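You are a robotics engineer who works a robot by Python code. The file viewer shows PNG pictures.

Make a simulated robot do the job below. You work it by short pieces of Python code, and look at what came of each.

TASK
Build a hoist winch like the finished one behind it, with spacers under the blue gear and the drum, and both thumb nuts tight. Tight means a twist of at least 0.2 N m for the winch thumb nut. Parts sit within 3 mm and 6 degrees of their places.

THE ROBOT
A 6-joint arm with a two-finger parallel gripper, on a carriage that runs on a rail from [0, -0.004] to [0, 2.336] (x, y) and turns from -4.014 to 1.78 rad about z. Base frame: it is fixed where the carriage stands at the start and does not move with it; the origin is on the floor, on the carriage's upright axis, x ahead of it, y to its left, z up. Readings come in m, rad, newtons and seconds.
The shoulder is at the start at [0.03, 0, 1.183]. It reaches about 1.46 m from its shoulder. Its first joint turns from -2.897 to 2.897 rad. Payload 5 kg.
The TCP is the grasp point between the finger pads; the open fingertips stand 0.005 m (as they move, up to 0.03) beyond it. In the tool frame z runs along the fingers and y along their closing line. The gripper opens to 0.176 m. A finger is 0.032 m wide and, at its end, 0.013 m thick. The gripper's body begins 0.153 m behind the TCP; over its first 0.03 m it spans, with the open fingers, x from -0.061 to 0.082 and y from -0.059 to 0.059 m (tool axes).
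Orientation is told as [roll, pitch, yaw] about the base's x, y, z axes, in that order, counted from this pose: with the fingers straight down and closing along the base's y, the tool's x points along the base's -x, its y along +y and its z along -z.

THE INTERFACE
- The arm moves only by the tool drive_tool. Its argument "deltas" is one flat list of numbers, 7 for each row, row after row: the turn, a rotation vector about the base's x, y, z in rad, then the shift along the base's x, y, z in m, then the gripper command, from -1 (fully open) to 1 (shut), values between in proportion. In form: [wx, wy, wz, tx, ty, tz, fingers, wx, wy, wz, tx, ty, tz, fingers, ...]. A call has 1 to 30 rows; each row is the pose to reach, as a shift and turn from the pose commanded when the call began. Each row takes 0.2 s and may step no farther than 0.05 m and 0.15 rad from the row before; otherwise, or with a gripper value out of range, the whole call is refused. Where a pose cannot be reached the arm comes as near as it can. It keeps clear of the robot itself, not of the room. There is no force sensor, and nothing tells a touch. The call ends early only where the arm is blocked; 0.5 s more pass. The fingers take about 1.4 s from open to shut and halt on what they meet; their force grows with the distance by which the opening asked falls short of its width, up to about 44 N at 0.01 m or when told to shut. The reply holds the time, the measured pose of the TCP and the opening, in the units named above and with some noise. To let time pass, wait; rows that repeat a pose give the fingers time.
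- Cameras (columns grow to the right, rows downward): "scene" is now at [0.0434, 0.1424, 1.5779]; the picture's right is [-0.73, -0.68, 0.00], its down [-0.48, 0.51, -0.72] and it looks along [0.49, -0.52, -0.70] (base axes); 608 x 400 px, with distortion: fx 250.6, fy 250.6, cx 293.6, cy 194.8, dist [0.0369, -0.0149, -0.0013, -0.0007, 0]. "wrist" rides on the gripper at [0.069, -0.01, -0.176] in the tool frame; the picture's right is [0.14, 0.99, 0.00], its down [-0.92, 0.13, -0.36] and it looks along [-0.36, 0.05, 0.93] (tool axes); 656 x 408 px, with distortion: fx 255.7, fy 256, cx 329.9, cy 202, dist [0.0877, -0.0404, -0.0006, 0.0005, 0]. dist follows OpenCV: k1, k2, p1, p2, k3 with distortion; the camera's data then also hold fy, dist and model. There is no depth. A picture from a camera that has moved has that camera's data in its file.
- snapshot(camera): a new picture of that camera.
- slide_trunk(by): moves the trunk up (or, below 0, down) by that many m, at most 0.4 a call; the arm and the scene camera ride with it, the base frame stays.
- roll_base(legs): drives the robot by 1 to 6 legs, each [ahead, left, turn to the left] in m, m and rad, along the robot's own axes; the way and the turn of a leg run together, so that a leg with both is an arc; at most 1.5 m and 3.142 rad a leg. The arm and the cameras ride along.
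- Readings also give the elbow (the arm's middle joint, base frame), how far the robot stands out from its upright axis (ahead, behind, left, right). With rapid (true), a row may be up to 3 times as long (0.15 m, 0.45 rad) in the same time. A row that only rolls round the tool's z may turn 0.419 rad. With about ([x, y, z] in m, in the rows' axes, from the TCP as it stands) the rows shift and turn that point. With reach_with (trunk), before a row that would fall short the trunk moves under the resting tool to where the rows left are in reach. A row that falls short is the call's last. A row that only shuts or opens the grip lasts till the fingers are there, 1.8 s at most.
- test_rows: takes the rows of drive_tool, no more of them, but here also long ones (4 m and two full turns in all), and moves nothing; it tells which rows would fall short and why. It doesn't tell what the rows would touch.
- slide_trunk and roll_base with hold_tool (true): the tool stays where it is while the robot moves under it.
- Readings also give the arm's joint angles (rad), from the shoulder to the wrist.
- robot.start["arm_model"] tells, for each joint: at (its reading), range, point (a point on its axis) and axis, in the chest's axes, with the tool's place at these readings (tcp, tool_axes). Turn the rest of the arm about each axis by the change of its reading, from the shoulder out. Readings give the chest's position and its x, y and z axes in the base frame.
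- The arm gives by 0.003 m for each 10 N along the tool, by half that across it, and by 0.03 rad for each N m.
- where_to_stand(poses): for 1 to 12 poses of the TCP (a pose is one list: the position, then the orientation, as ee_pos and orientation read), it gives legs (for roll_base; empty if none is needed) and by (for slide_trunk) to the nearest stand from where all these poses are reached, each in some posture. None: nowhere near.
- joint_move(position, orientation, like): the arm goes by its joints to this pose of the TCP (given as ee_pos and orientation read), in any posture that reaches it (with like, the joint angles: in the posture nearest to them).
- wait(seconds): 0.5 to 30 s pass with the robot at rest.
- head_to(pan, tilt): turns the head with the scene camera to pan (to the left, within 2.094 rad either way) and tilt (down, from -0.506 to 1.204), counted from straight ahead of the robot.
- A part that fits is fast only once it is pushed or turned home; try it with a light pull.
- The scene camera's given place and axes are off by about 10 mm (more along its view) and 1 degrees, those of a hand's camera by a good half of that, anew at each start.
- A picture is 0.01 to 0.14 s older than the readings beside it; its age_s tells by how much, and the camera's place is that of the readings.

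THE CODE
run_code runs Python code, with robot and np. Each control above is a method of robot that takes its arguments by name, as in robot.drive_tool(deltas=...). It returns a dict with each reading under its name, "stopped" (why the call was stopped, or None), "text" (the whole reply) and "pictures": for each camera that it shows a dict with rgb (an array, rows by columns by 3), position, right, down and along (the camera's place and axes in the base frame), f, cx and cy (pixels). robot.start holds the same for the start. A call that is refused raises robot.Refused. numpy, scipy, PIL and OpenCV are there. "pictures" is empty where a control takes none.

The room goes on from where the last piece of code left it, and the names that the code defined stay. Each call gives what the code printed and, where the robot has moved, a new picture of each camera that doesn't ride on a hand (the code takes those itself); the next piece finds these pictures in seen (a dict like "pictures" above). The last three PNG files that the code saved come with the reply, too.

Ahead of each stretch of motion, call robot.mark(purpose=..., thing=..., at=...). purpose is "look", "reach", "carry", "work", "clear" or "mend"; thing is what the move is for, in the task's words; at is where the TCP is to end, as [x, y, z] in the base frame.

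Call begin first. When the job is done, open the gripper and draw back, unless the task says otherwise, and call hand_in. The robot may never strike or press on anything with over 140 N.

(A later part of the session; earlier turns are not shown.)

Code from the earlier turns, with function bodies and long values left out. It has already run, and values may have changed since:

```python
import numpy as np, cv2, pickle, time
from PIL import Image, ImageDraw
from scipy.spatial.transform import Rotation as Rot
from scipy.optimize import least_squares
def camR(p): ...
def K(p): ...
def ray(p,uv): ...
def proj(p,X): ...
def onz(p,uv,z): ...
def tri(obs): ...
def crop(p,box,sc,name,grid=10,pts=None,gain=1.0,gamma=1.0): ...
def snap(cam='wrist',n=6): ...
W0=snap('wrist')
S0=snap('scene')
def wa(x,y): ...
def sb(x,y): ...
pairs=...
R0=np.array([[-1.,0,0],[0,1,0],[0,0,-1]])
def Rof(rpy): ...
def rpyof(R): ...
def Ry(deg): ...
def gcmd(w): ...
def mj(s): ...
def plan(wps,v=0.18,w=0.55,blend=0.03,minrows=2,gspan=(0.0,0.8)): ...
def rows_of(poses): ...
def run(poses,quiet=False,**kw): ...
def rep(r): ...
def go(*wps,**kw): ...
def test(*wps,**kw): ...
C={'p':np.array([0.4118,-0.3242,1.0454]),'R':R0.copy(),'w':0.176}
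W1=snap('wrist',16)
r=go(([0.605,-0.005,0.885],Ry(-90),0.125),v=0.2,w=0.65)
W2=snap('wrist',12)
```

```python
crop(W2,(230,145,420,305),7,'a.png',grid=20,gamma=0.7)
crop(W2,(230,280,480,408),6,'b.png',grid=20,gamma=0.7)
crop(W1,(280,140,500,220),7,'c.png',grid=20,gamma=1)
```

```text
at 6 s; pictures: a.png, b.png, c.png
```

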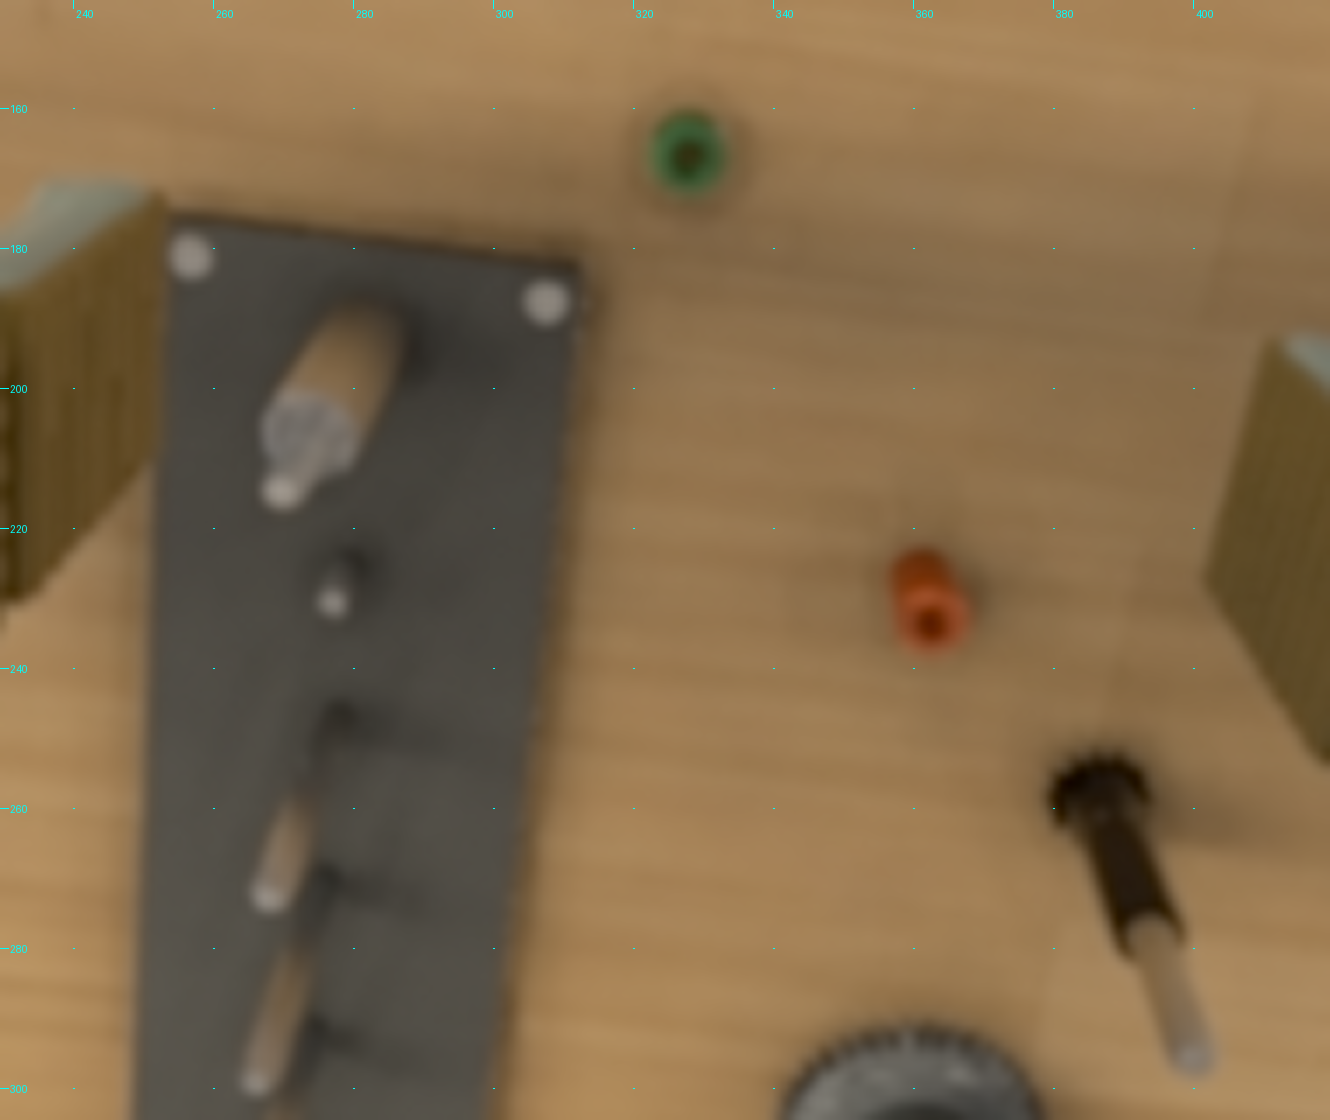

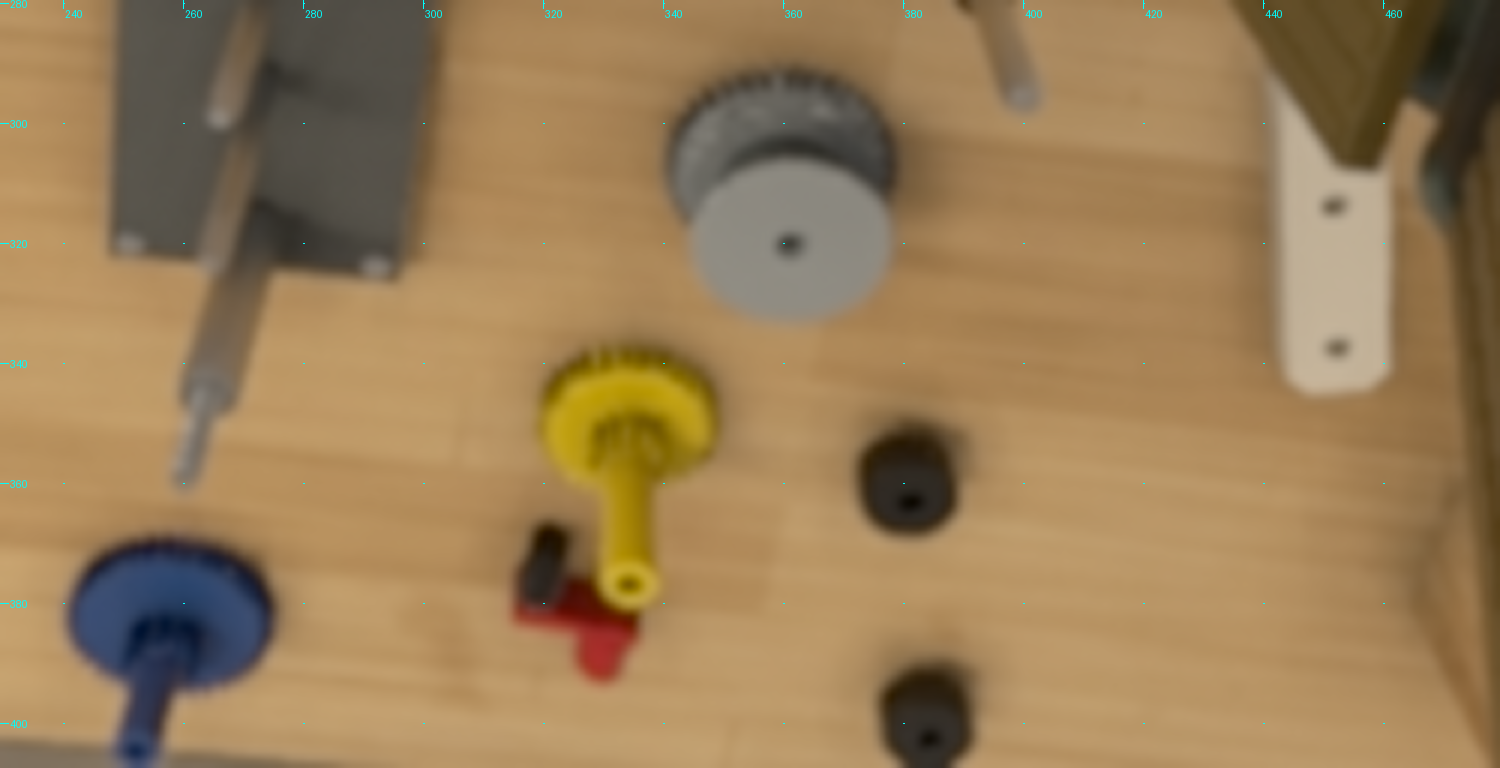

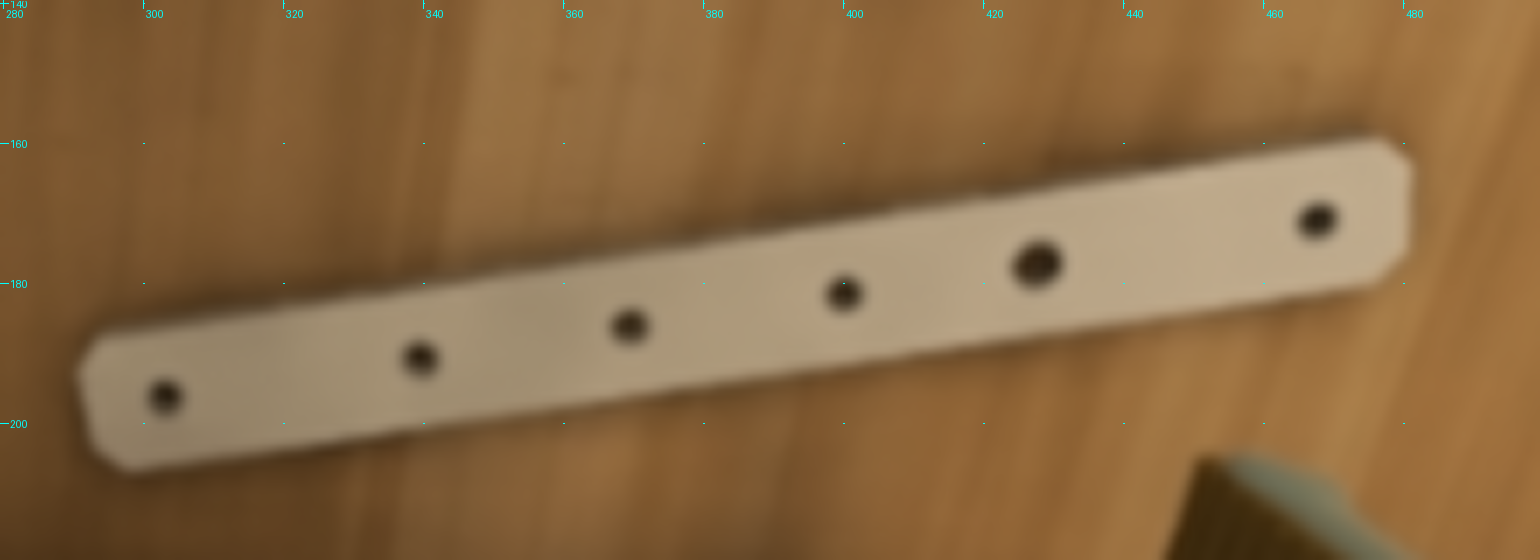

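```python
src3=r'''
def blob(p,uv,rad,sign=-1,ch=None,it=4):
    g=p['rgb'].mean(2) if ch is None else p['rgb']@np.array(ch,float)
    u,v=uv
    for _ in range(it):
        ys,xs=np.mgrid[max(0,int(v-rad-2)):min(g.shape[0],int(v+rad+4)),max(0,int(u-rad-2)):min(g.shape[1],int(u+rad+4))]
        d=np.hypot(xs-u,ys-v);a=g[ys,xs]*sign
        ring=(d>rad-0.7)&(d<rad+0.7)
        bg=np.median(a[ring]);pk=a[d<rad*0.7+.5].max()
        w=np.clip(a-(bg+0.3*(pk-bg)),0,None)*np.clip(rad+.5-d,0,1)
        u,v=(w*xs).sum()/w.sum(),(w*ys).sum()/w.sum()
    return (u,v)
def apply(p,d):
    q=dict(p);R=camR(p);q['position']=np.array(p['position'])+R@d[:3];R2=R@Rot.from_rotvec(d[3:6]).as_matrix()
    q['right'],q['down'],q['along']=R2.T
    return q
def ortho(p):
    U,_,Vt=np.linalg.svd(camR(p));R=U@Vt;p['right'],p['down'],p['along']=R.T;return p
def px(box0,sc): return lambda x,y:(box0[0]+x/sc-.5,box0[1]+y/sc-.5)
'''
open('b.py','w').write(src3);exec(src3)
V={'W0':W0,'W1':W1,'W2':W2,'S0':S0}
for v in V.values(): ortho(v)
OB=[]  # view,name,uv,sigma
def add(v,n,uv,rad=None,sign=-1,sg=None,ch=None):
    if rad: 
        u2=blob(V[v],uv,rad,sign,ch)
        if np.hypot(u2[0]-uv[0],u2[1]-uv[1])>1.0: print('moved',v,n,np.round(uv,1),np.round(u2,1))
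        uv=u2
    OB[:]=[o for o in OB if (o[0],o[1])!=(v,n)]
    OB.append((v,n,np.array(uv,float),sg or (0.15 if rad else 0.4)))
for n,a in {'barA':(438,859),'bar2':(534,848),'bar3':(614,839),'bar4':(693,831),'bar5':(764,823),'barB':(864,814),'drumtop':(568,639),'yeltop':(370,590),'bluetop':(181,290),'red':(875,622)}.items(): add('W0',n,wa(*a),2.6 if n in('yeltop','bluetop','red') else 3.5,sg=0.3 if n in('yeltop','bluetop','red','drumtop') else None)
add('W0','sc1',wa(535,265),3.3,1);add('W0','sc2',wa(508,402),3,1);add('W0','ssc1',wa(285,1110),3.3,1);add('W0','ssc2',wa(780,1167),3,1,sg=.3)
add('W0','nut1',wa(137,701),sg=.6);add('W0','nut2',wa(337,683),sg=.6)
add('W0','pin1',wa(693,425));add('W0','pin2',wa(794,437));add('W0','pin3',wa(895,449));add('W0','stud1',wa(573,422),sg=.6);add('W0','shafttop',wa(802,798),sg=.7)
f=px((280,140),7)
for n,a in {'barA':(166,397),'bar2':(421,359),'bar3':(630,326),'bar4':(844,294),'bar5':(1038,264),'barB':(1317,220)}.items(): add('W1',n,f(*a),5.5)
f=px((140,0),6)
add('W1','drumtop',f(1253,380),sg=.3);add('W1','yeltop',f(661,38),sg=.3);add('W1','nut1',f(182,677),sg=.5);add('W1','nut2',f(690,624),sg=.4)
f=px((390,0),7)
add('W1','red',f(651,419),4.8,sg=.3);add('W1','green',f(1315,53),4.5,sg=.3);add('W1','shafttop',f(455,700),sg=.6)
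f=px((185,255),5)
add('W1','ssc1',f(233,98),5.5,1);add('W1','ssc2',f(1252,219),5,1)
f=px((230,145),7)
add('W2','sc3',f(191,256),4.5,1,sg=.25);add('W2','sc4',f(546,302),4.8,1);add('W2','green',f(688,156),3.5,sg=.3);add('W2','red',f(930,624),3,sg=.3)
add('W2','shafttop',f(1194,1055),sg=.6);add('W2','pin3',f(269,895));add('W2','pin2',f(257,1080));add('W2','stud2',f(282,491));add('W2','stub',f(333,601))
f=px((230,280),6)
add('W2','sc1',f(129,243),3,1,sg=.3);add('W2','sc2',f(375,265),3,1,sg=.3);add('W2','pin1',f(213,263),sg=.6);add('W2','stud1',f(185,478),sg=.5)
add('W2','drumtop',f(790,244),4,sg=.2);add('W2','yeltop',f(629,584),3.2,sg=.3);add('W2','bluetop',f(135,749),sg=.4);add('W2','nut2',f(910,501),sg=.4);add('W2','nut1',f(929,738),sg=.4)
add('W2','bar2',f(1334,205),4);add('W2','barA',f(1337,348),4)
add('W2','ssc2',(594,292.5),4.5,1)
for n,(a,b) in pairs.items():
    n={'stud':'stud1'}.get(n,n)
    if n in('corner','plate_c','crankhub'): continue
    add('S0',n,sb(*b),sg=.5)
add('S0','stud2',sb(528,878),sg=.8);add('S0','stub',sb(629,867),sg=.8);add('S0','sc3',sb(575,1008),sg=.6);add('S0','green',sb(414,937),sg=.6)
def bundle(sp=0.0003,sr=0.0007,verbose=True):
    global DW,DS,PT,DV
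    names=sorted({o[1] for o in OB if sum(q[1]==o[1] for q in OB)>1})
    vs=[k for k in V if k[0]=='W' and any(o[0]==k for o in OB)]
    X0=[tri([(V[o[0]],o[2]) for o in OB if o[1]==n])[0] for n in names]
    x0=np.r_[np.zeros(12+6*len(vs)),np.ravel(X0)]
    byv={k:[o for o in OB if o[0]==k and o[1] in names] for k in V}
    def cams(x):
        c={k:apply(apply(V[k],x[:6]),x[12+6*i:18+6*i]) for i,k in enumerate(vs)}
        for k in V:
            if k[0]=='S': c[k]=apply(V[k],x[6:12])
        return c
    def res(x):
        c=cams(x);P=x[12+6*len(vs):].reshape(-1,3);out=[]
        for k,os in byv.items():
            if not os: continue
            pr=proj(c[k],P[[names.index(o[1]) for o in os]])
            out.append(((pr-np.array([o[2] for o in os]))/np.array([o[3] for o in os])[:,None]).ravel())
        out+= [x[:3]/0.005,x[3:6]/0.008,x[6:9]/0.01,x[9:12]/0.015]
        d=x[12:12+6*len(vs)].reshape(-1,6);out+=[d[:,:3].ravel()/sp,d[:,3:].ravel()/sr]
        return np.concatenate(out)
    s=least_squares(res,x0,loss='soft_l1',f_scale=2.0,x_scale=1e-3)
    x=s.x;cov=np.linalg.inv(s.jac.T@s.jac);sd=np.sqrt(np.diag(cov))
    DW,DS=x[:6],x[6:12];P=x[12+6*len(vs):].reshape(-1,3);PT={n:P[i] for i,n in enumerate(names)};c=cams(x)
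    DV={k:x[12+6*i:18+6*i] for i,k in enumerate(vs)}
    print('cost',s.cost,'n',len(s.fun)-len(x),'DW',(DW*1e3).round(2),'sd',(sd[:6]*1e3).round(2),'DS',(DS*1e3).round(1))
    if verbose:
        for k in vs: print(k,(DV[k]*1e3).round(2))
        for i,n in enumerate(names): print(n,(PT[n]*1e3).round(1),(sd[12+6*len(vs):].reshape(-1,3)[i]*1e3).round(1),' '.join('%s:%s'%(o[0],np.round(proj(c[o[0]],PT[n])[0]-o[2],1)) for o in OB if o[1]==n))
    return c
CV=bundle()
```

```text
moved W0 sc2 [361.1 239.9] [360.1 245.5]
moved W0 ssc2 [415.5 392.9] [420.5 396.2]
moved W2 sc1 [251. 320.] [248.9 326.4]
moved W2 sc2 [292.  323.7] [291.  328.9]
cost 102.44429739375414 n 79 DW [ 0.81 -4.94 -0.82  6.06 -5.86  3.01] sd [0.67 1.82 4.44 1.37 1.86 2.14] DS [ -0.6 -10.3   4.6 -10.1  17.5 -19.3]
W0 [-0.02 -0.02  0.01  0.15 -0.07  0.11]
W1 [ 0.02 -0.03  0.09 -0.08  0.01 -0.48]
W2 [ 0.    0.03 -0.1  -0.03  0.02  0.38]
bar2 [ 805.9 -187.8  766.4] [0.5 0.5 4.8] W0:[ 0.1 -0. ] W1:[-0.1  0. ] W2:[-0. -0.] S0:[0.1 0.1]
bar3 [ 795.6 -153.3  765.7] [0.5 0.5 4.9] W0:[ 0. -0.] W1:[-0.  0.] S0:[ 0.1 -0.1]
bar4 [ 785.1 -118.9  766.1] [0.5 0.5 4.9] W0:[0. 0.] W1:[-0.  0.] S0:[0.1 0.1]
bar5 [776.1 -88.5 765.7] [0.5 0.5 4.9] W0:[0.1 0. ] W1:[-0. -0.] S0:[0.  0.2]
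barA [ 818.9 -230.5  766.3] [0.5 0.5 4.8] W0:[-0.  0.] W1:[0.  0.1] W2:[-0.2  0. ] S0:[0.1 0.1]
barB [763.1 -46.8 766.6] [0.5 0.6 4.9] W0:[0.1 0. ] W1:[-0. -0.] S0:[ 0.  -0.1]
bluetop [ 536.3 -370.2  795.3] [0.8 0.9 4.8] W0:[ 0.1 -0.2] W2:[0.2 0.2] S0:[0.1 0. ]
drumtop [ 675.2 -199.8  786. ] [0.5 0.6 4.8] W0:[-0.1 -0.1] W1:[ 0.  -0.2] W2:[ 0.2 -0. ] S0:[ 0.1 -0.1]
green [602.8   1.5 766.4] [0.6 0.6 4.9] W1:[-0.  0.] W2:[-0.  0.] S0:[-0.3  0.1]
nut1 [ 744.3 -374.6  772.6] [0.8 1.1 4.9] W0:[-0.3  0.6] W1:[0.1 0.1] W2:[-0.3  0. ] S0:[0.2 0.1]
nut2 [ 722.6 -289.4  772.7] [0.6 0.8 4.9] W0:[0.1 0.3] W1:[-0.1 -0. ] W2:[-0.1 -0.1] S0:[-0.1 -0.2]
pin1 [ 551.6 -184.6  820.9] [0.7 0.9 4.8] W0:[-0. -0.] W2:[-0.1 -0.2] S0:[-0.1 -0.5]
pin2 [ 551.2 -148.7  820.8] [0.6 0.8 4.8] W0:[ 0.  -0.1] W2:[ 0. -0.] S0:[-0.  -0.5]
pin3 [ 551.1 -112.8  820.3] [0.6 0.8 4.8] W0:[ 0.1 -0.1] W2:[ 0. -0.] S0:[ 0.3 -0.4]
red [656.2 -74.1 775.6] [0.5 0.6 4.8] W0:[0.1 0.3] W1:[-0.1 -0.1] W2:[-0.  -0.1] S0:[-0.  -0.1]
sc1 [ 518.4 -241.   775. ] [0.7 0.8 4.9] W0:[-0.1  0.3] W2:[-1.7 -0.6]
sc2 [ 588.5 -240.4  774.5] [0.9 0.7 4.9] W0:[ 0.1 -0.3] W2:[5.5 0.7]
sc3 [521.5 -26.8 766.5] [1.1 1.3 5.7] W2:[0. 0.] S0:[-0.3  0.4]
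shafttop [ 697.  -113.4  833.2] [0.5 0.6 4.8] W0:[0.2 0.2] W1:[-0.1  0.2] W2:[-0.2  0.2] S0:[-0.2  0.7]
ssc1 [ 888.5 -290.6  835.4] [0.9 0.6 4.8] W0:[-0.1  0.1] W1:[ 0. -0.]
ssc2 [886.6 -76.9 838.5] [0.5 0.5 4.8] W0:[-4.3 -2.5] W1:[ 0.1 -0. ] W2:[0.1 0. ]
stub [551.6 -80.2 782.4] [1.  2.3 6.3] W2:[0.  0.1] S0:[-0.3  0.7]
stud1 [ 551.  -229.2  831.3] [0.8 1.  4.8] W0:[-0.1  0.1] W2:[-0.1 -0.1] S0:[-0.  -0.4]
stud2 [551.  -38.6 828.9] [1.  1.9 5.9] W2:[-0. -0.] S0:[ 0.2 -0.3]
yeltop [ 649.8 -285.6  804.1] [0.6 0.7 4.8] W0:[-0.1 -0. ] W1:[ 0. -0.] W2:[0.1 0. ] S0:[-0.2  0.7]
at 6 s; pictures: none, as the robot has not moved
```

```python
add('W0','sc2',wa(508,402),sg=.3);add('W0','ssc2',wa(780,1167),sg=.4)
f=px((230,280),6);add('W2','sc1',f(129,243),sg=.3);add('W2','sc2',f(375,265),sg=.3)
CV=bundle()
def side(ims,name):
    W=sum(i.width for i in ims);H=max(i.height for i in ims);I=Image.new('RGB',(W,H));x=0
    for i in ims: I.paste(i,(x,0));x+=i.width
    I.save(name)
side([crop(W1,(160,160,225,250),10,None,gamma=.7),crop(W1,(430,195,495,285),10,None,gamma=.7)],'a.png')
side([crop(W2,(205,160,270,250),10,None,gamma=.7),crop(W2,(390,180,455,270),10,None,gamma=.7)],'b.png')
side([crop(W0,(160,160,225,250),10,None,gamma=.7),crop(W0,(430,195,495,285),10,None,gamma=.7)],'c.png')
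```

```text
cost 15.164843365757381 n 79 DW [ 0.86 -4.88 -1.    5.34 -4.84  3.72] sd [0.65 1.82 4.45 1.34 1.85 2.13] DS [ -1.   -9.9   5.6  -9.7  17.2 -18. ]
W0 [-0.02  0.   -0.01 -0.1  -0.04  0.04]
W1 [ 0.02 -0.   -0.01  0.06  0.05 -0.27]
W2 [ 0.   -0.02  0.02  0.08 -0.05  0.25]
bar2 [ 805.8 -187.4  767.5] [0.5 0.5 4.8] W0:[ 0.1 -0.1] W1:[-0.  0.] W2:[0. 0.] S0:[0.1 0.1]
bar3 [ 795.4 -153.   767.1] [0.5 0.5 4.9] W0:[-0. -0.] W1:[0. 0.] S0:[ 0.1 -0.1]
bar4 [ 785.  -118.7  767.5] [0.5 0.5 4.9] W0:[-0. -0.] W1:[0. 0.] S0:[0.1 0. ]
bar5 [776.1 -88.4 767.1] [0.5 0.5 4.9] W0:[-0.  0.] W1:[0. 0.] S0:[0.1 0.2]
barA [ 818.7 -230.   767.5] [0.5 0.5 4.8] W0:[-0. -0.] W1:[0.1 0.1] W2:[-0.2  0. ] S0:[0.  0.1]
barB [763.2 -46.7 767.9] [0.5 0.6 4.9] W0:[-0.1 -0. ] W1:[0. 0.] S0:[ 0.  -0.1]
bluetop [ 536.6 -369.6  795.9] [0.8 0.9 4.8] W0:[ 0.1 -0.1] W2:[0.2 0.1] S0:[ 0.1 -0. ]
drumtop [ 675.4 -199.3  786.9] [0.5 0.6 4.8] W0:[-0.1 -0.1] W1:[ 0.  -0.2] W2:[ 0.2 -0. ] S0:[ 0.1 -0. ]
green [603.1   1.6 767.5] [0.6 0.6 4.9] W1:[-0. -0.] W2:[0. 0.] S0:[-0.3  0.1]
nut1 [ 744.2 -373.7  773.7] [0.8 1.1 4.9] W0:[-0.2  0.6] W1:[0.1 0.1] W2:[-0.3 -0. ] S0:[0.2 0.1]
nut2 [ 722.7 -288.7  773.7] [0.6 0.8 4.9] W0:[0.2 0.3] W1:[-0.1 -0. ] W2:[-0.1 -0.1] S0:[-0.1 -0.2]
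pin1 [ 552.  -184.1  821.6] [0.7 0.9 4.8] W0:[-0. -0.] W2:[-0.1 -0.2] S0:[-0.1 -0.5]
pin2 [ 551.6 -148.2  821.5] [0.6 0.8 4.8] W0:[ 0.  -0.1] W2:[-0.  -0.1] S0:[-0.  -0.5]
pin3 [ 551.5 -112.3  821.1] [0.6 0.8 4.8] W0:[ 0.1 -0. ] W2:[ 0.  -0.1] S0:[ 0.3 -0.4]
red [656.5 -73.9 776.6] [0.5 0.6 4.8] W0:[-0.   0.3] W1:[-0.1 -0.1] W2:[ 0.  -0.2] S0:[-0. -0.]
sc1 [ 521.6 -238.5  767.2] [0.6 0.8 4.8] W0:[-0.  0.] W2:[-0. -0.]
sc2 [ 581.2 -238.5  767.1] [0.6 0.8 4.8] W0:[ 0.  -0.1] W2:[0. 0.]
sc3 [522.1 -26.7 767.4] [1.1 1.3 5.7] W2:[0. 0.] S0:[-0.3  0.4]
shafttop [ 697.2 -113.1  834. ] [0.5 0.6 4.8] W0:[0.1 0.1] W1:[-0.   0.2] W2:[-0.2  0.2] S0:[-0.1  0.8]
ssc1 [ 887.8 -290.   836.6] [0.8 0.6 4.8] W0:[ 0. -0.] W1:[-0.  0.]
ssc2 [886.6 -76.8 839.2] [0.5 0.4 4.8] W1:[-0.  -0.1] W2:[ 0. -0.] W0:[0.5 0.5]
stub [552.1 -79.9 783.3] [0.9 2.3 6.3] W2:[0.  0.1] S0:[-0.3  0.7]
stud1 [ 551.3 -228.7  831.9] [0.7 1.  4.8] W0:[-0.1  0.1] W2:[-0.1 -0.1] S0:[-0.  -0.4]
stud2 [551.4 -38.4 829.7] [1.  1.9 5.9] W2:[-0. -0.] S0:[ 0.2 -0.3]
yeltop [ 650.  -285.   804.9] [0.5 0.7 4.8] W0:[-0.1  0. ] W1:[ 0.  -0.1] W2:[0.1 0. ] S0:[-0.2  0.7]
at 6 s; pictures: a.png, b.png, c.png
```

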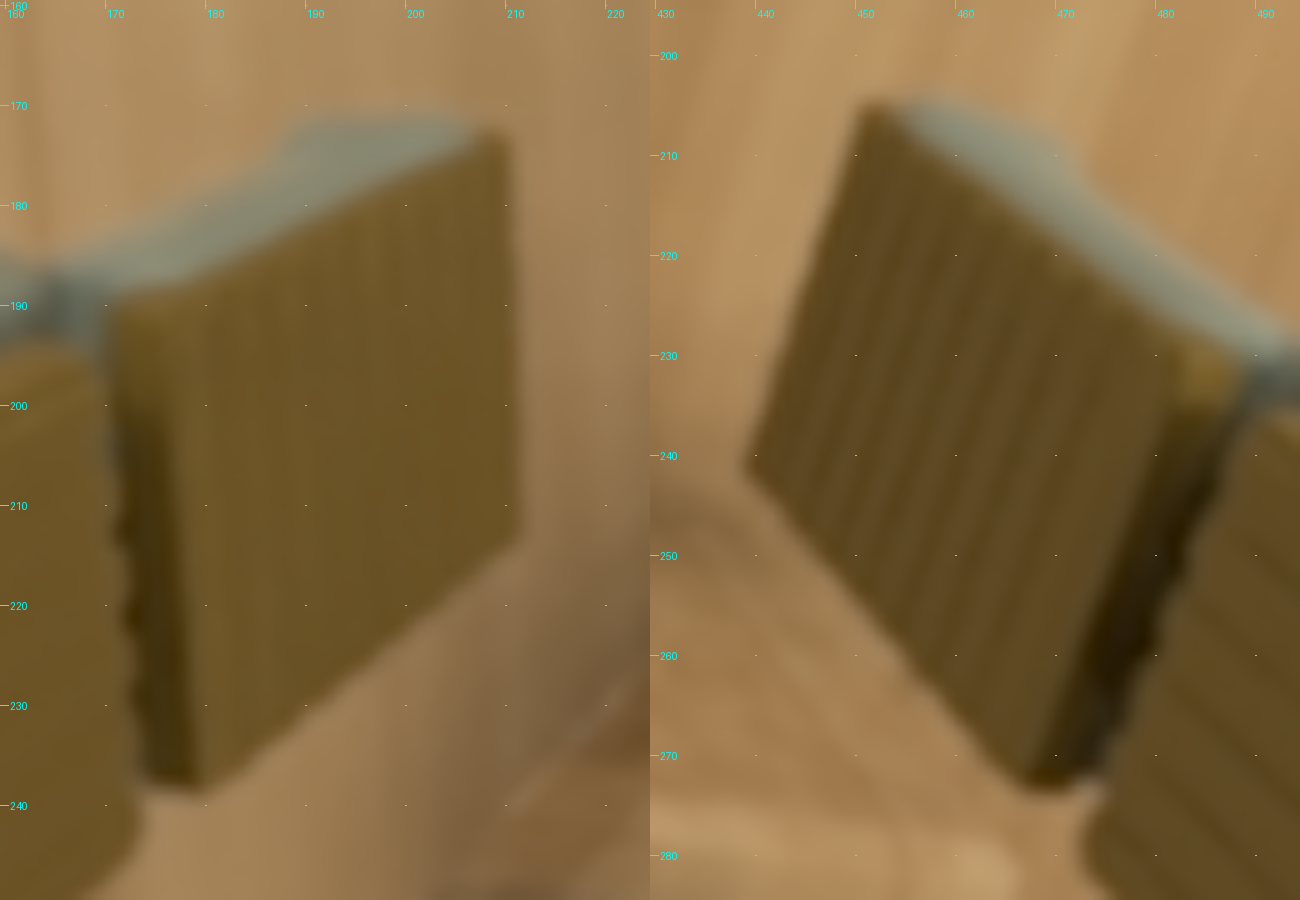

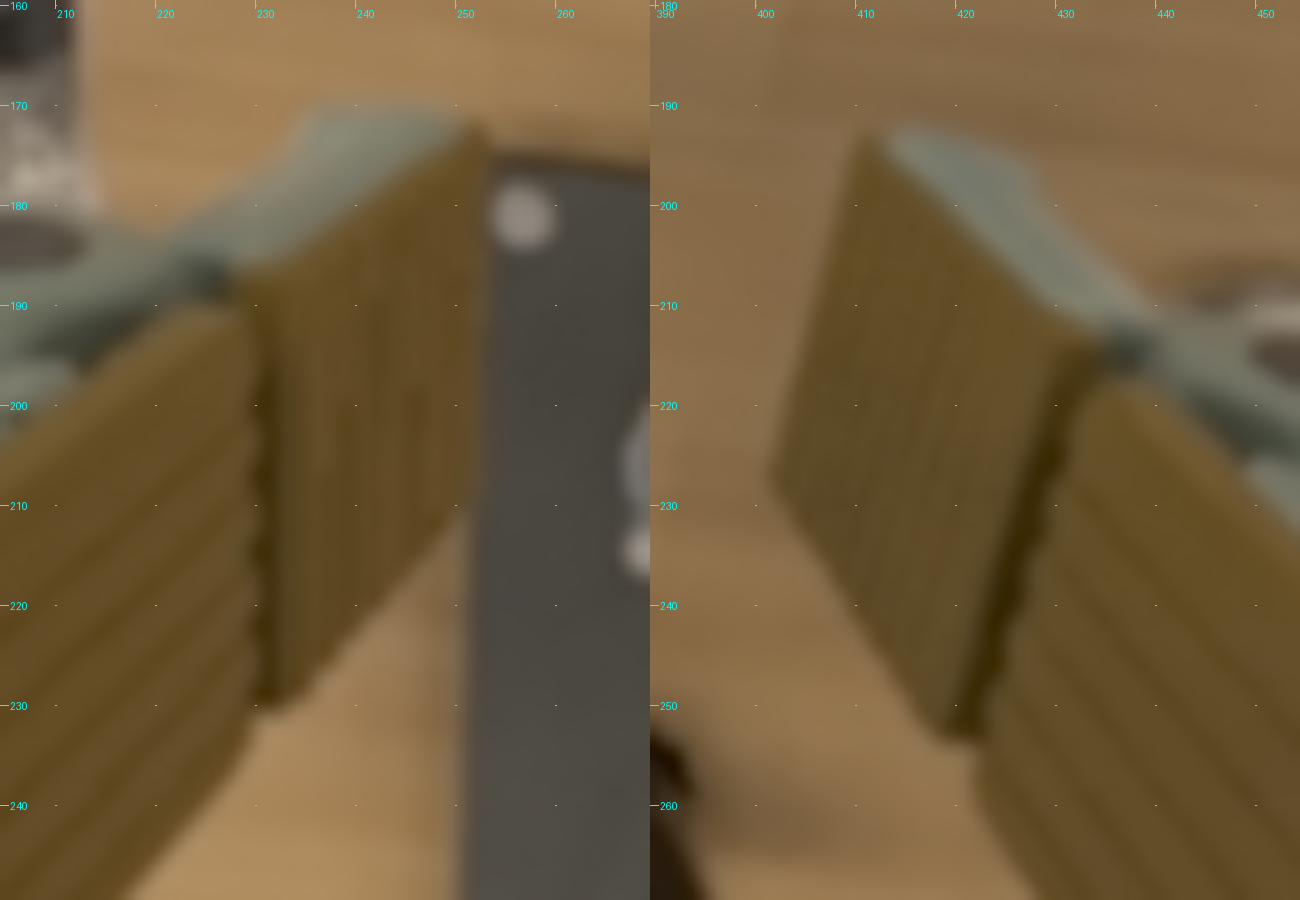

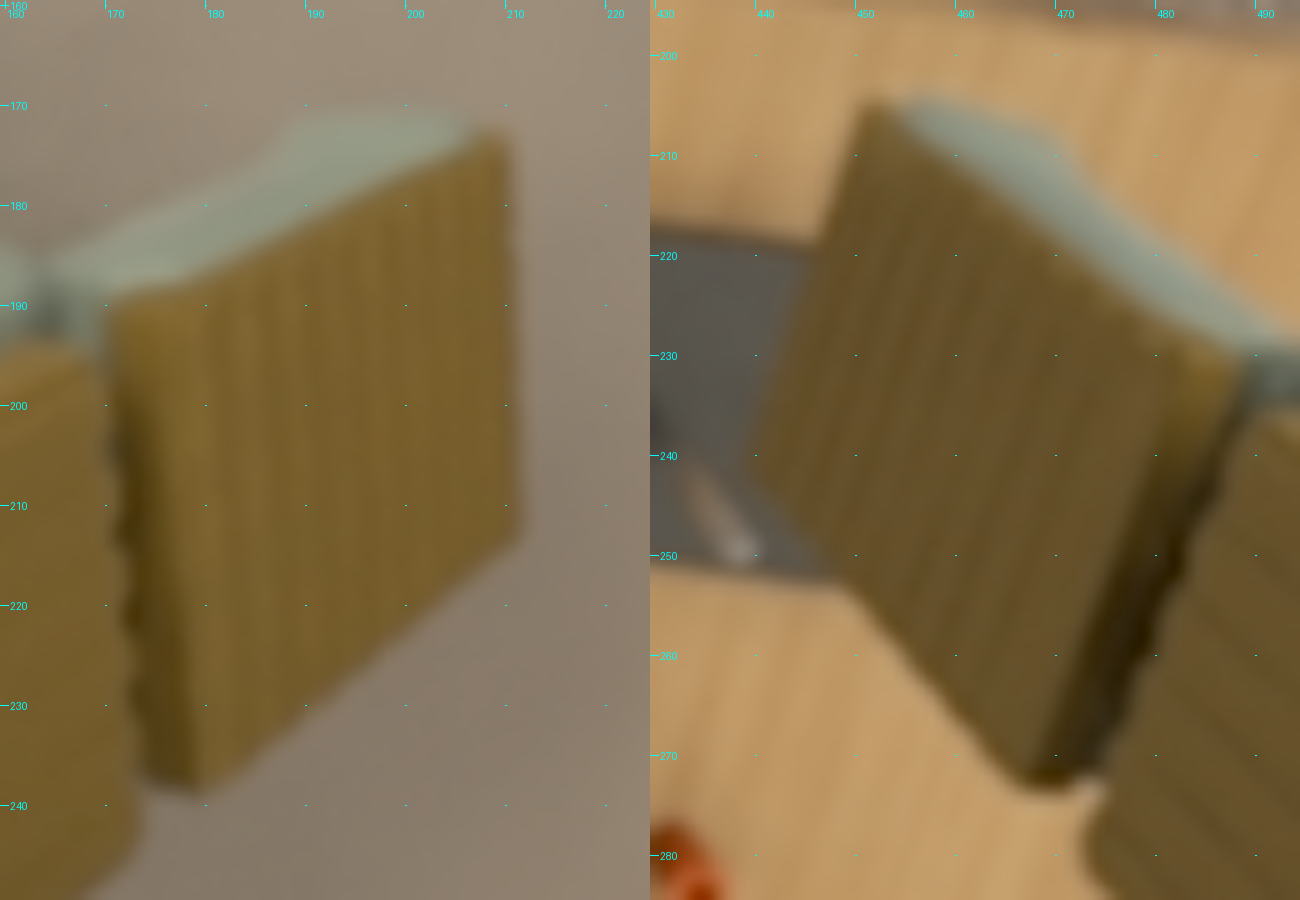

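```python
Rt0=np.array(robot.start['arm_model']['tool_axes']).T
U,_,Vt=np.linalg.svd(Rt0);Rt0=U@Vt
MR=Rt0.T@camR(W0); MP=np.array([0.069,-0.0097,-0.176])
print(MR.T)
def toolpose(p):
    R=camR(p)@MR.T; return np.array(p['position'])-R@MP,R
def toolcam(p=None):
    q={k:W0[k] for k in('f','fy','cx','cy','dist')};q['position']=MP.copy();q['right'],q['down'],q['along']=MR.T
    if p is not None: q['rgb']=p['rgb']
    return apply(q,DW)
for k in('W0','W1','W2'):
    t,R=toolpose(V[k]);rr=V[k].get('r',robot.start);print(k,t.round(4),rpyof(R).round(4),rr['ee_pos'],rr['orientation'])
am=robot.start['arm_model']
def fk(q):
    T=np.eye(4)
    for i in range(7):
        a=np.array(am['axis'][i],float)
        if np.linalg.norm(a)<.5: continue
        a/=np.linalg.norm(a);Rr=Rot.from_rotvec(a*(q[i]-am['at'][i])).as_matrix();M=np.eye(4);M[:3,:3]=Rr;pt=np.array(am['point'][i]);M[:3,3]=pt-Rr@pt;T=T@M
    return T[:3,:3]@np.array(am['tcp'])+T[:3,3],T[:3,:3]@Rt0
for k in('W0','W1','W2'):
    rr=V[k].get('r',robot.start);t,R=fk(rr['joint angles']);print(k,'fk',(t+rr['chest position']).round(4),rpyof(R).round(4))
tc=toolcam();print('cam in tool',tc['position'])
def tips(uv,w):
    def res(x):
        X=np.array([[x[0]+x[3],x[1]-w/2,x[2]],[x[0]-x[3],x[1]-w/2,x[2]],[x[0]+x[3],x[1]+w/2,x[2]],[x[0]-x[3],x[1]+w/2,x[2]]])
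        return (proj(toolcam(),X)-np.array(uv)).ravel()
    s=least_squares(res,[0,0,0.01,0.016]);print('x0,y0,z,halfw',(s.x*1e3).round(2),s.fun.round(2))
tips([(210.5,172.0),(211.8,213.7),(450.5,204.3),(438.6,241.5)],0.1759)
tips([(253.6,171.7),(251.6,209.5),(410,192.0),(401.2,227.8)],0.1257)
```

```text
[[ 1.38107136e-01  9.90417283e-01  1.55592978e-04]
 [-9.23131439e-01  1.28781484e-01 -3.62275690e-01]
 [-3.58824142e-01  4.98892254e-02  9.32070974e-01]]
W0 [ 0.4116 -0.3231  1.0444] [-0.0001  0.0001  0.0001] [0.4118, -0.3242, 1.0454] [0.0, 0.0, 0.0]
W1 [ 0.7858 -0.2011  0.8839] [-0.0028  0.0068 -0.0002] [0.7852, -0.2022, 0.8836] [-0.002, 0.007, 0.0]
W2 [ 0.6066 -0.0038  0.8851] [ 2.5000e-03 -1.3000e-03 -1.5719e+00] [0.605, -0.0059, 0.8844] [0.003, -0.002, -1.573]
W0 fk [ 0.4105 -0.3239  1.0443] [0.0002 0.0004 0.0001]
W1 fk [ 0.7853 -0.2019  0.8828] [-0.0019  0.0072  0.0011]
W2 fk [ 0.6054 -0.0043  0.8845] [ 0.0036 -0.0021 -1.5711]
cam in tool [ 0.07397813 -0.00952443 -0.17516225]
x0,y0,z,halfw [ 0.4  -0.12  4.55 16.02] [-0.1   0.66  0.01  0.03  0.26 -0.63 -0.18 -0.09]
x0,y0,z,halfw [ 0.33 -0.2  21.39 16.11] [-0.48 -0.05  0.53 -0.08  0.25  0.1  -0.29  0.02]
at 6 s; pictures: none, as the robot has not moved
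```

```python
from scipy.ndimage import map_coordinates, gaussian_filter
def cal(p): return apply(ortho(p),DW)
def samp(p,X,g=None):
    uv=proj(p,X);g=p['rgb'].mean(2) if g is None else g
    return map_coordinates(g,[uv[:,1],uv[:,0]],order=1,mode='nearest')
def orthoimg(p,x0,x1,y0,y1,z,res=0.0005):
    xs=np.arange(x0,x1,res);ys=np.arange(y0,y1,res);XX,YY=np.meshgrid(xs,ys,indexing='ij')
    X=np.c_[XX.ravel(),YY.ravel(),np.full(XX.size,z)]
    return np.stack([samp(p,X,p['rgb'][...,c]).reshape(XX.shape) for c in range(3)],2)
for (a,b,box) in (('W1','W2',(0.63,0.73,0.01,0.045)),('W1','W2',(0.68,0.73,-0.06,0.04)),('W1','W2',(0.72,0.76,-0.26,-0.16)),('W0','W2',(0.6,0.635,-0.25,-0.1)),('W0','W1',(0.71,0.77,-0.26,-0.16))):
    sc=[];zs=np.arange(0.745,0.772,0.0005)
    for z in zs:
        A=orthoimg(CV[a],*box,z).mean(2);B=orthoimg(CV[b],*box,z).mean(2)
        A=gaussian_filter(A,2)-gaussian_filter(A,10);B=gaussian_filter(B,2)-gaussian_filter(B,10)
        sc.append(np.corrcoef(A.ravel(),B.ravel())[0,1])
    print(a,b,box,zs[np.argmax(sc)].round(4),np.max(sc).round(2))
def circ(c,r,n=48,R=None):
    t=np.linspace(0,2*np.pi,n,endpoint=False);P=np.c_[r*np.cos(t),r*np.sin(t),0*t]
    return np.array(c)+(P if R is None else P@R.T)
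def cyl(c,prof,n=32,R=None):
    ax=np.array([0,0,1.]) if R is None else R[:,2]
    return np.vstack([circ(np.array(c)+ax*z,r,n,R) for z,r in prof])
ZT=0.7575
def model():
    M={}
    M['green']=cyl([*PT['green'][:2],0],[(ZT,.0065),(PT['green'][2],.0065),(PT['green'][2],.003)],20)
    M['red']=cyl([*PT['red'][:2],0],[(ZT,.0065),(PT['red'][2],.0065),(PT['red'][2],.003)],20)
    M['drum']=cyl([*PT['drumtop'][:2],0],[(ZT,.028),(ZT+.008,.028),(PT['drumtop'][2],.024),(PT['drumtop'][2],.003)])
    M['yel']=cyl([*PT['yeltop'][:2],0],[(ZT,.0245),(ZT+.008,.0245),(ZT+.018,.0095),(PT['yeltop'][2],.0065),(PT['yeltop'][2],.003)])
    M['blue']=cyl([*PT['bluetop'][:2],0],[(ZT,.028),(ZT+.008,.028),(ZT+.018,.0095),(PT['bluetop'][2],.0065)])
    for n in('nut1','nut2'): M[n]=cyl([*PT[n][:2],0],[(ZT,.012),(PT[n][2],.012),(PT[n][2],.003)])
    M['shaft']=cyl([*PT['shafttop'][:2],0],[(ZT,.0105),(ZT+.008,.0105),(ZT+.047,.0065),(PT['shafttop'][2],.004)],20)
    return np.vstack(list(M.values()))
MM=model()
crop(W1,(140,0,390,140),6,'a.png',grid=0,gamma=0.7,pts=proj(CV['W1'],MM))
crop(W1,(390,0,600,140),7,'b.png',grid=0,gamma=0.7,pts=proj(CV['W1'],MM))
crop(W2,(230,210,420,408),6,'c.png',grid=0,gamma=0.7,pts=proj(CV['W2'],MM))
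```

```text
W1 W2 (0.63, 0.73, 0.01, 0.045) 0.759 0.89
W1 W2 (0.68, 0.73, -0.06, 0.04) 0.7585 0.36
W1 W2 (0.72, 0.76, -0.26, -0.16) 0.7595 0.71
W0 W2 (0.6, 0.635, -0.25, -0.1) 0.759 0.9
W0 W1 (0.71, 0.77, -0.26, -0.16) 0.76 0.73
at 6 s; pictures: a.png, b.png, c.png
```

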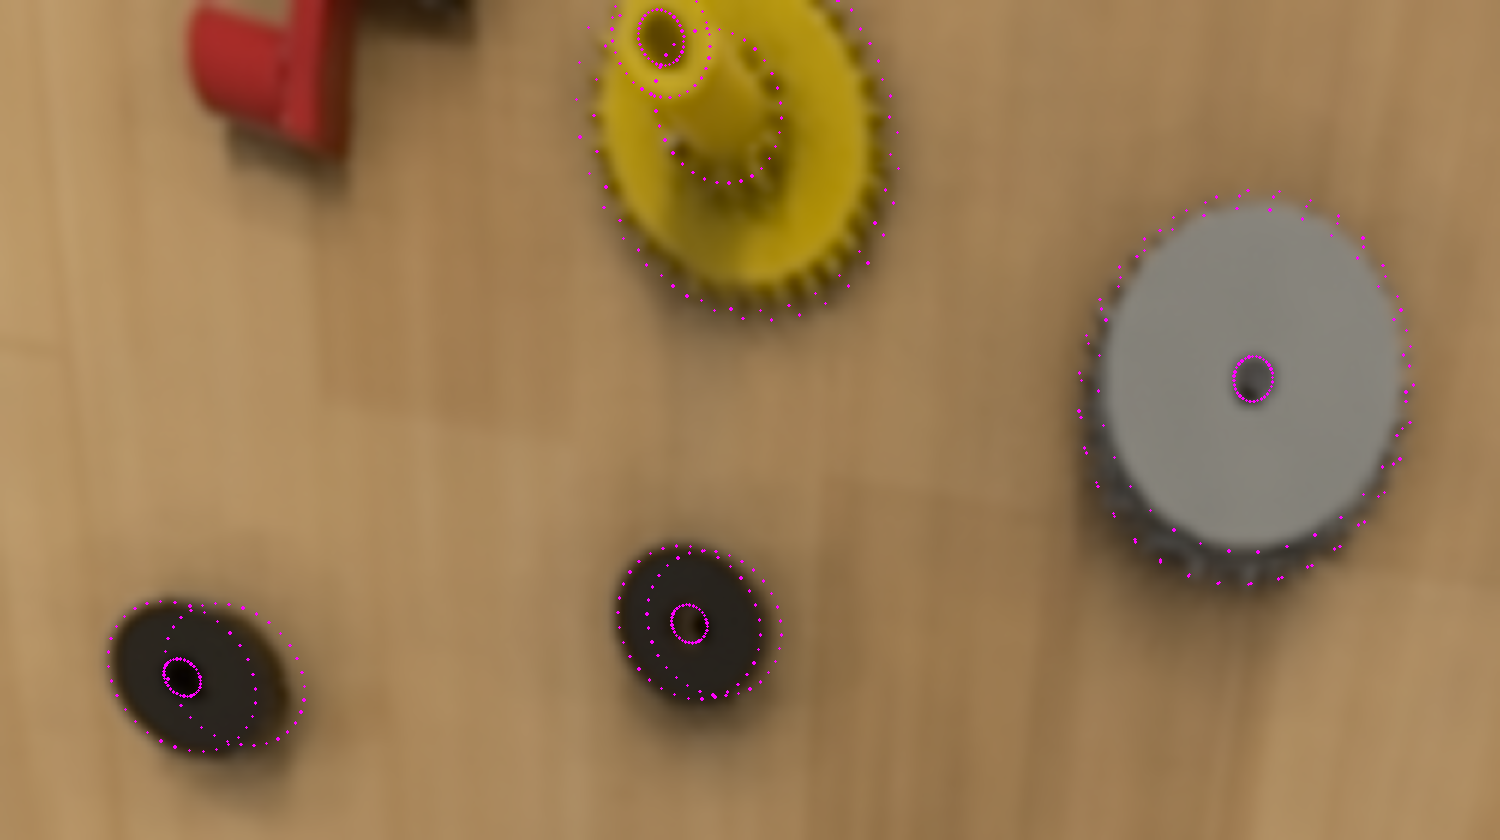

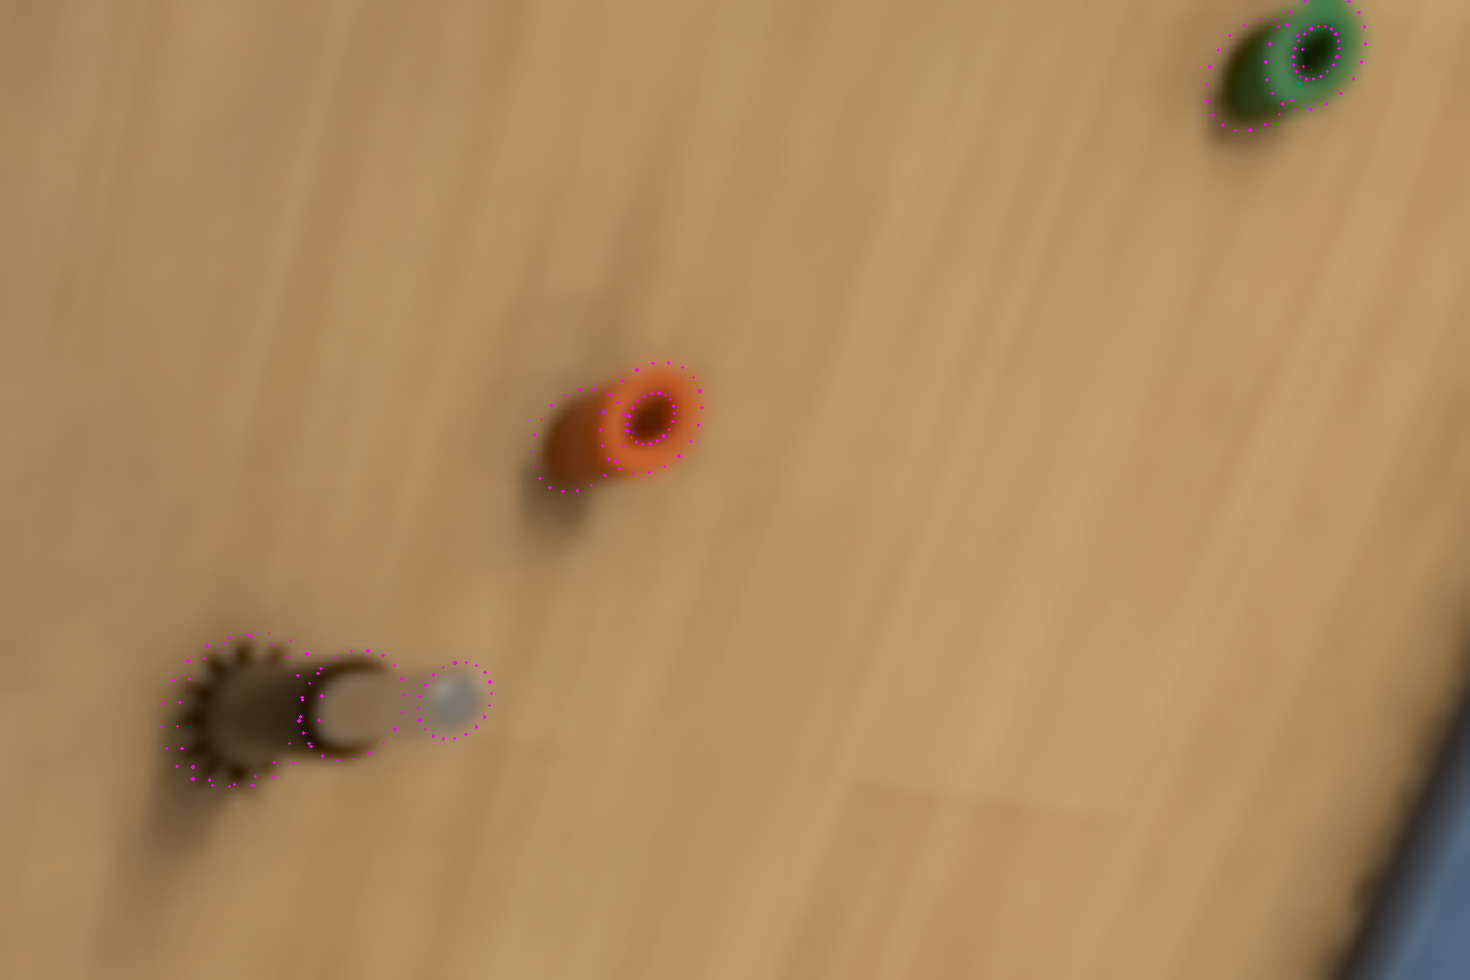

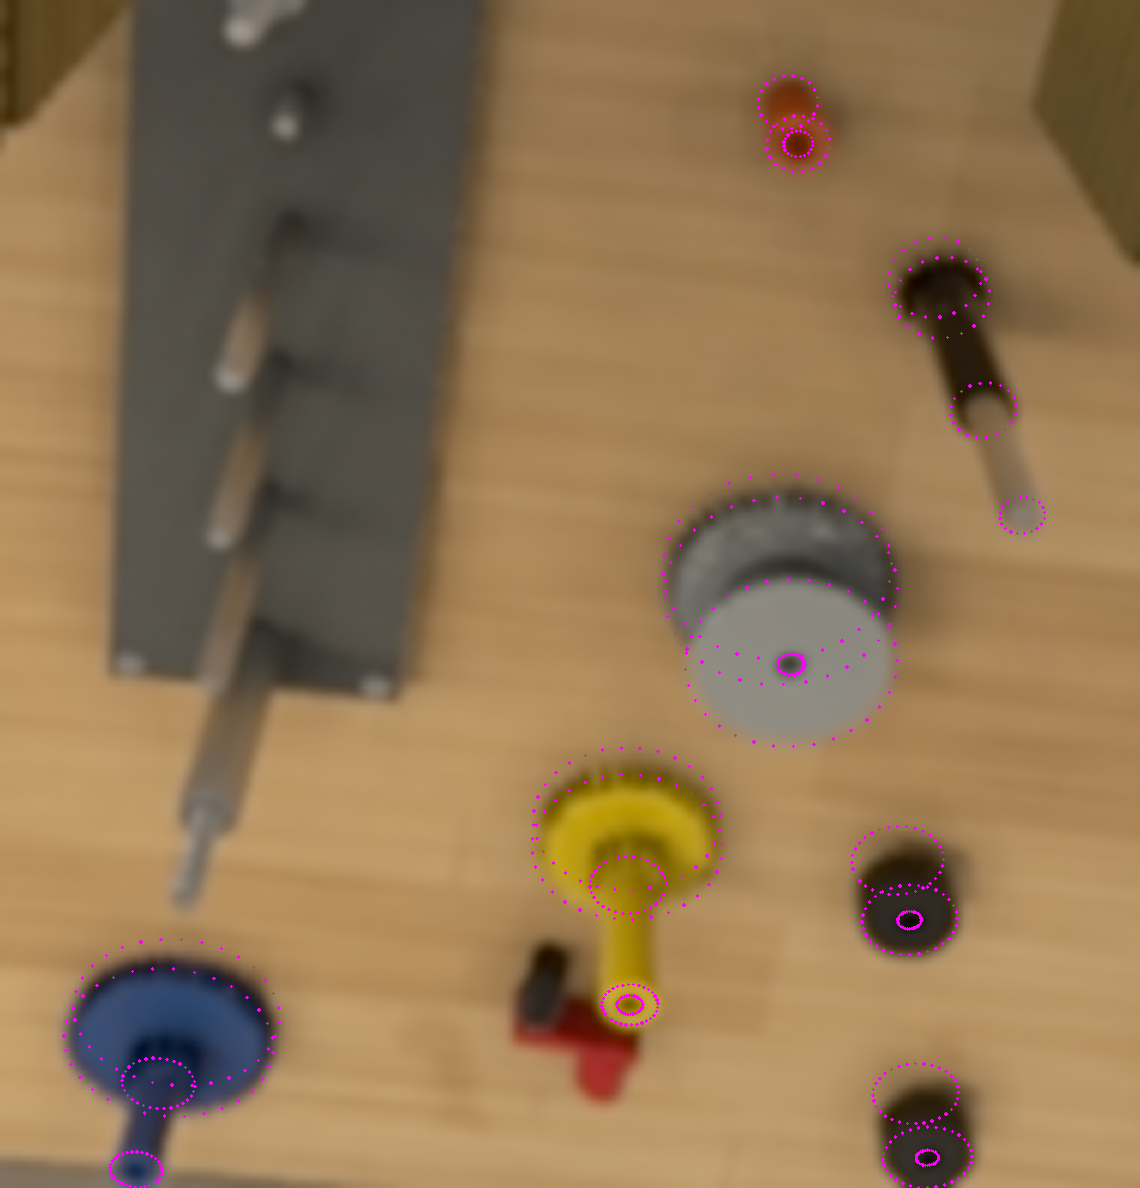

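```python
ZT=0.759
def hand():
    p=ortho(robot.snapshot(camera='wrist')['pictures']['wrist']);return toolpose(p)
def err(show=True):
    t,R=hand();e=t-C['p'];er=Rot.from_matrix(R@C['R'].T).as_rotvec()
    if show: print('true tcp',(t*1e3).round(1),'err',(e*1e3).round(2),'mrad',(er*1e3).round(1))
    return e,er
def look(name,n=10):
    p=ortho(snap('wrist',n));p['r']=C.get('r');p['cmd']=(C['p'].copy(),C['R'].copy(),C['w']);V[name]=p;return cal(p)
r=go(([0.6025,0.0005,0.86],Ry(-90),0.035),([0.6022,0.0008,0.816],Ry(-90),0.035),v=0.08)
err()
c=look('W3')
crop(c,(0,0,656,408),2,'a.png',grid=50)
crop(c,(230,130,420,270),7,'b.png',grid=10,gamma=.7,pts=proj(c,[PT[k] for k in PT]))
```

```text
t 8.9 pos [0.6022, 0.0018, 0.8138] ori [-0.001, -0.001, -1.573] w 0.0355 err mm [ 0.   1.  -2.2] mrad [-1.   1.  -2.2] q [-0.003, 0.78, 0.0, 2.279, -0.021, 0.082, 1.595] chest [-0.0006, 0.0005, 1.1829]
true tcp [603.2   2.5 815.1] err [ 1.04  1.67 -0.87] mrad [-1.8 -0.2 -1.5]
at 9 s; pictures: scene, a.png, b.png
```

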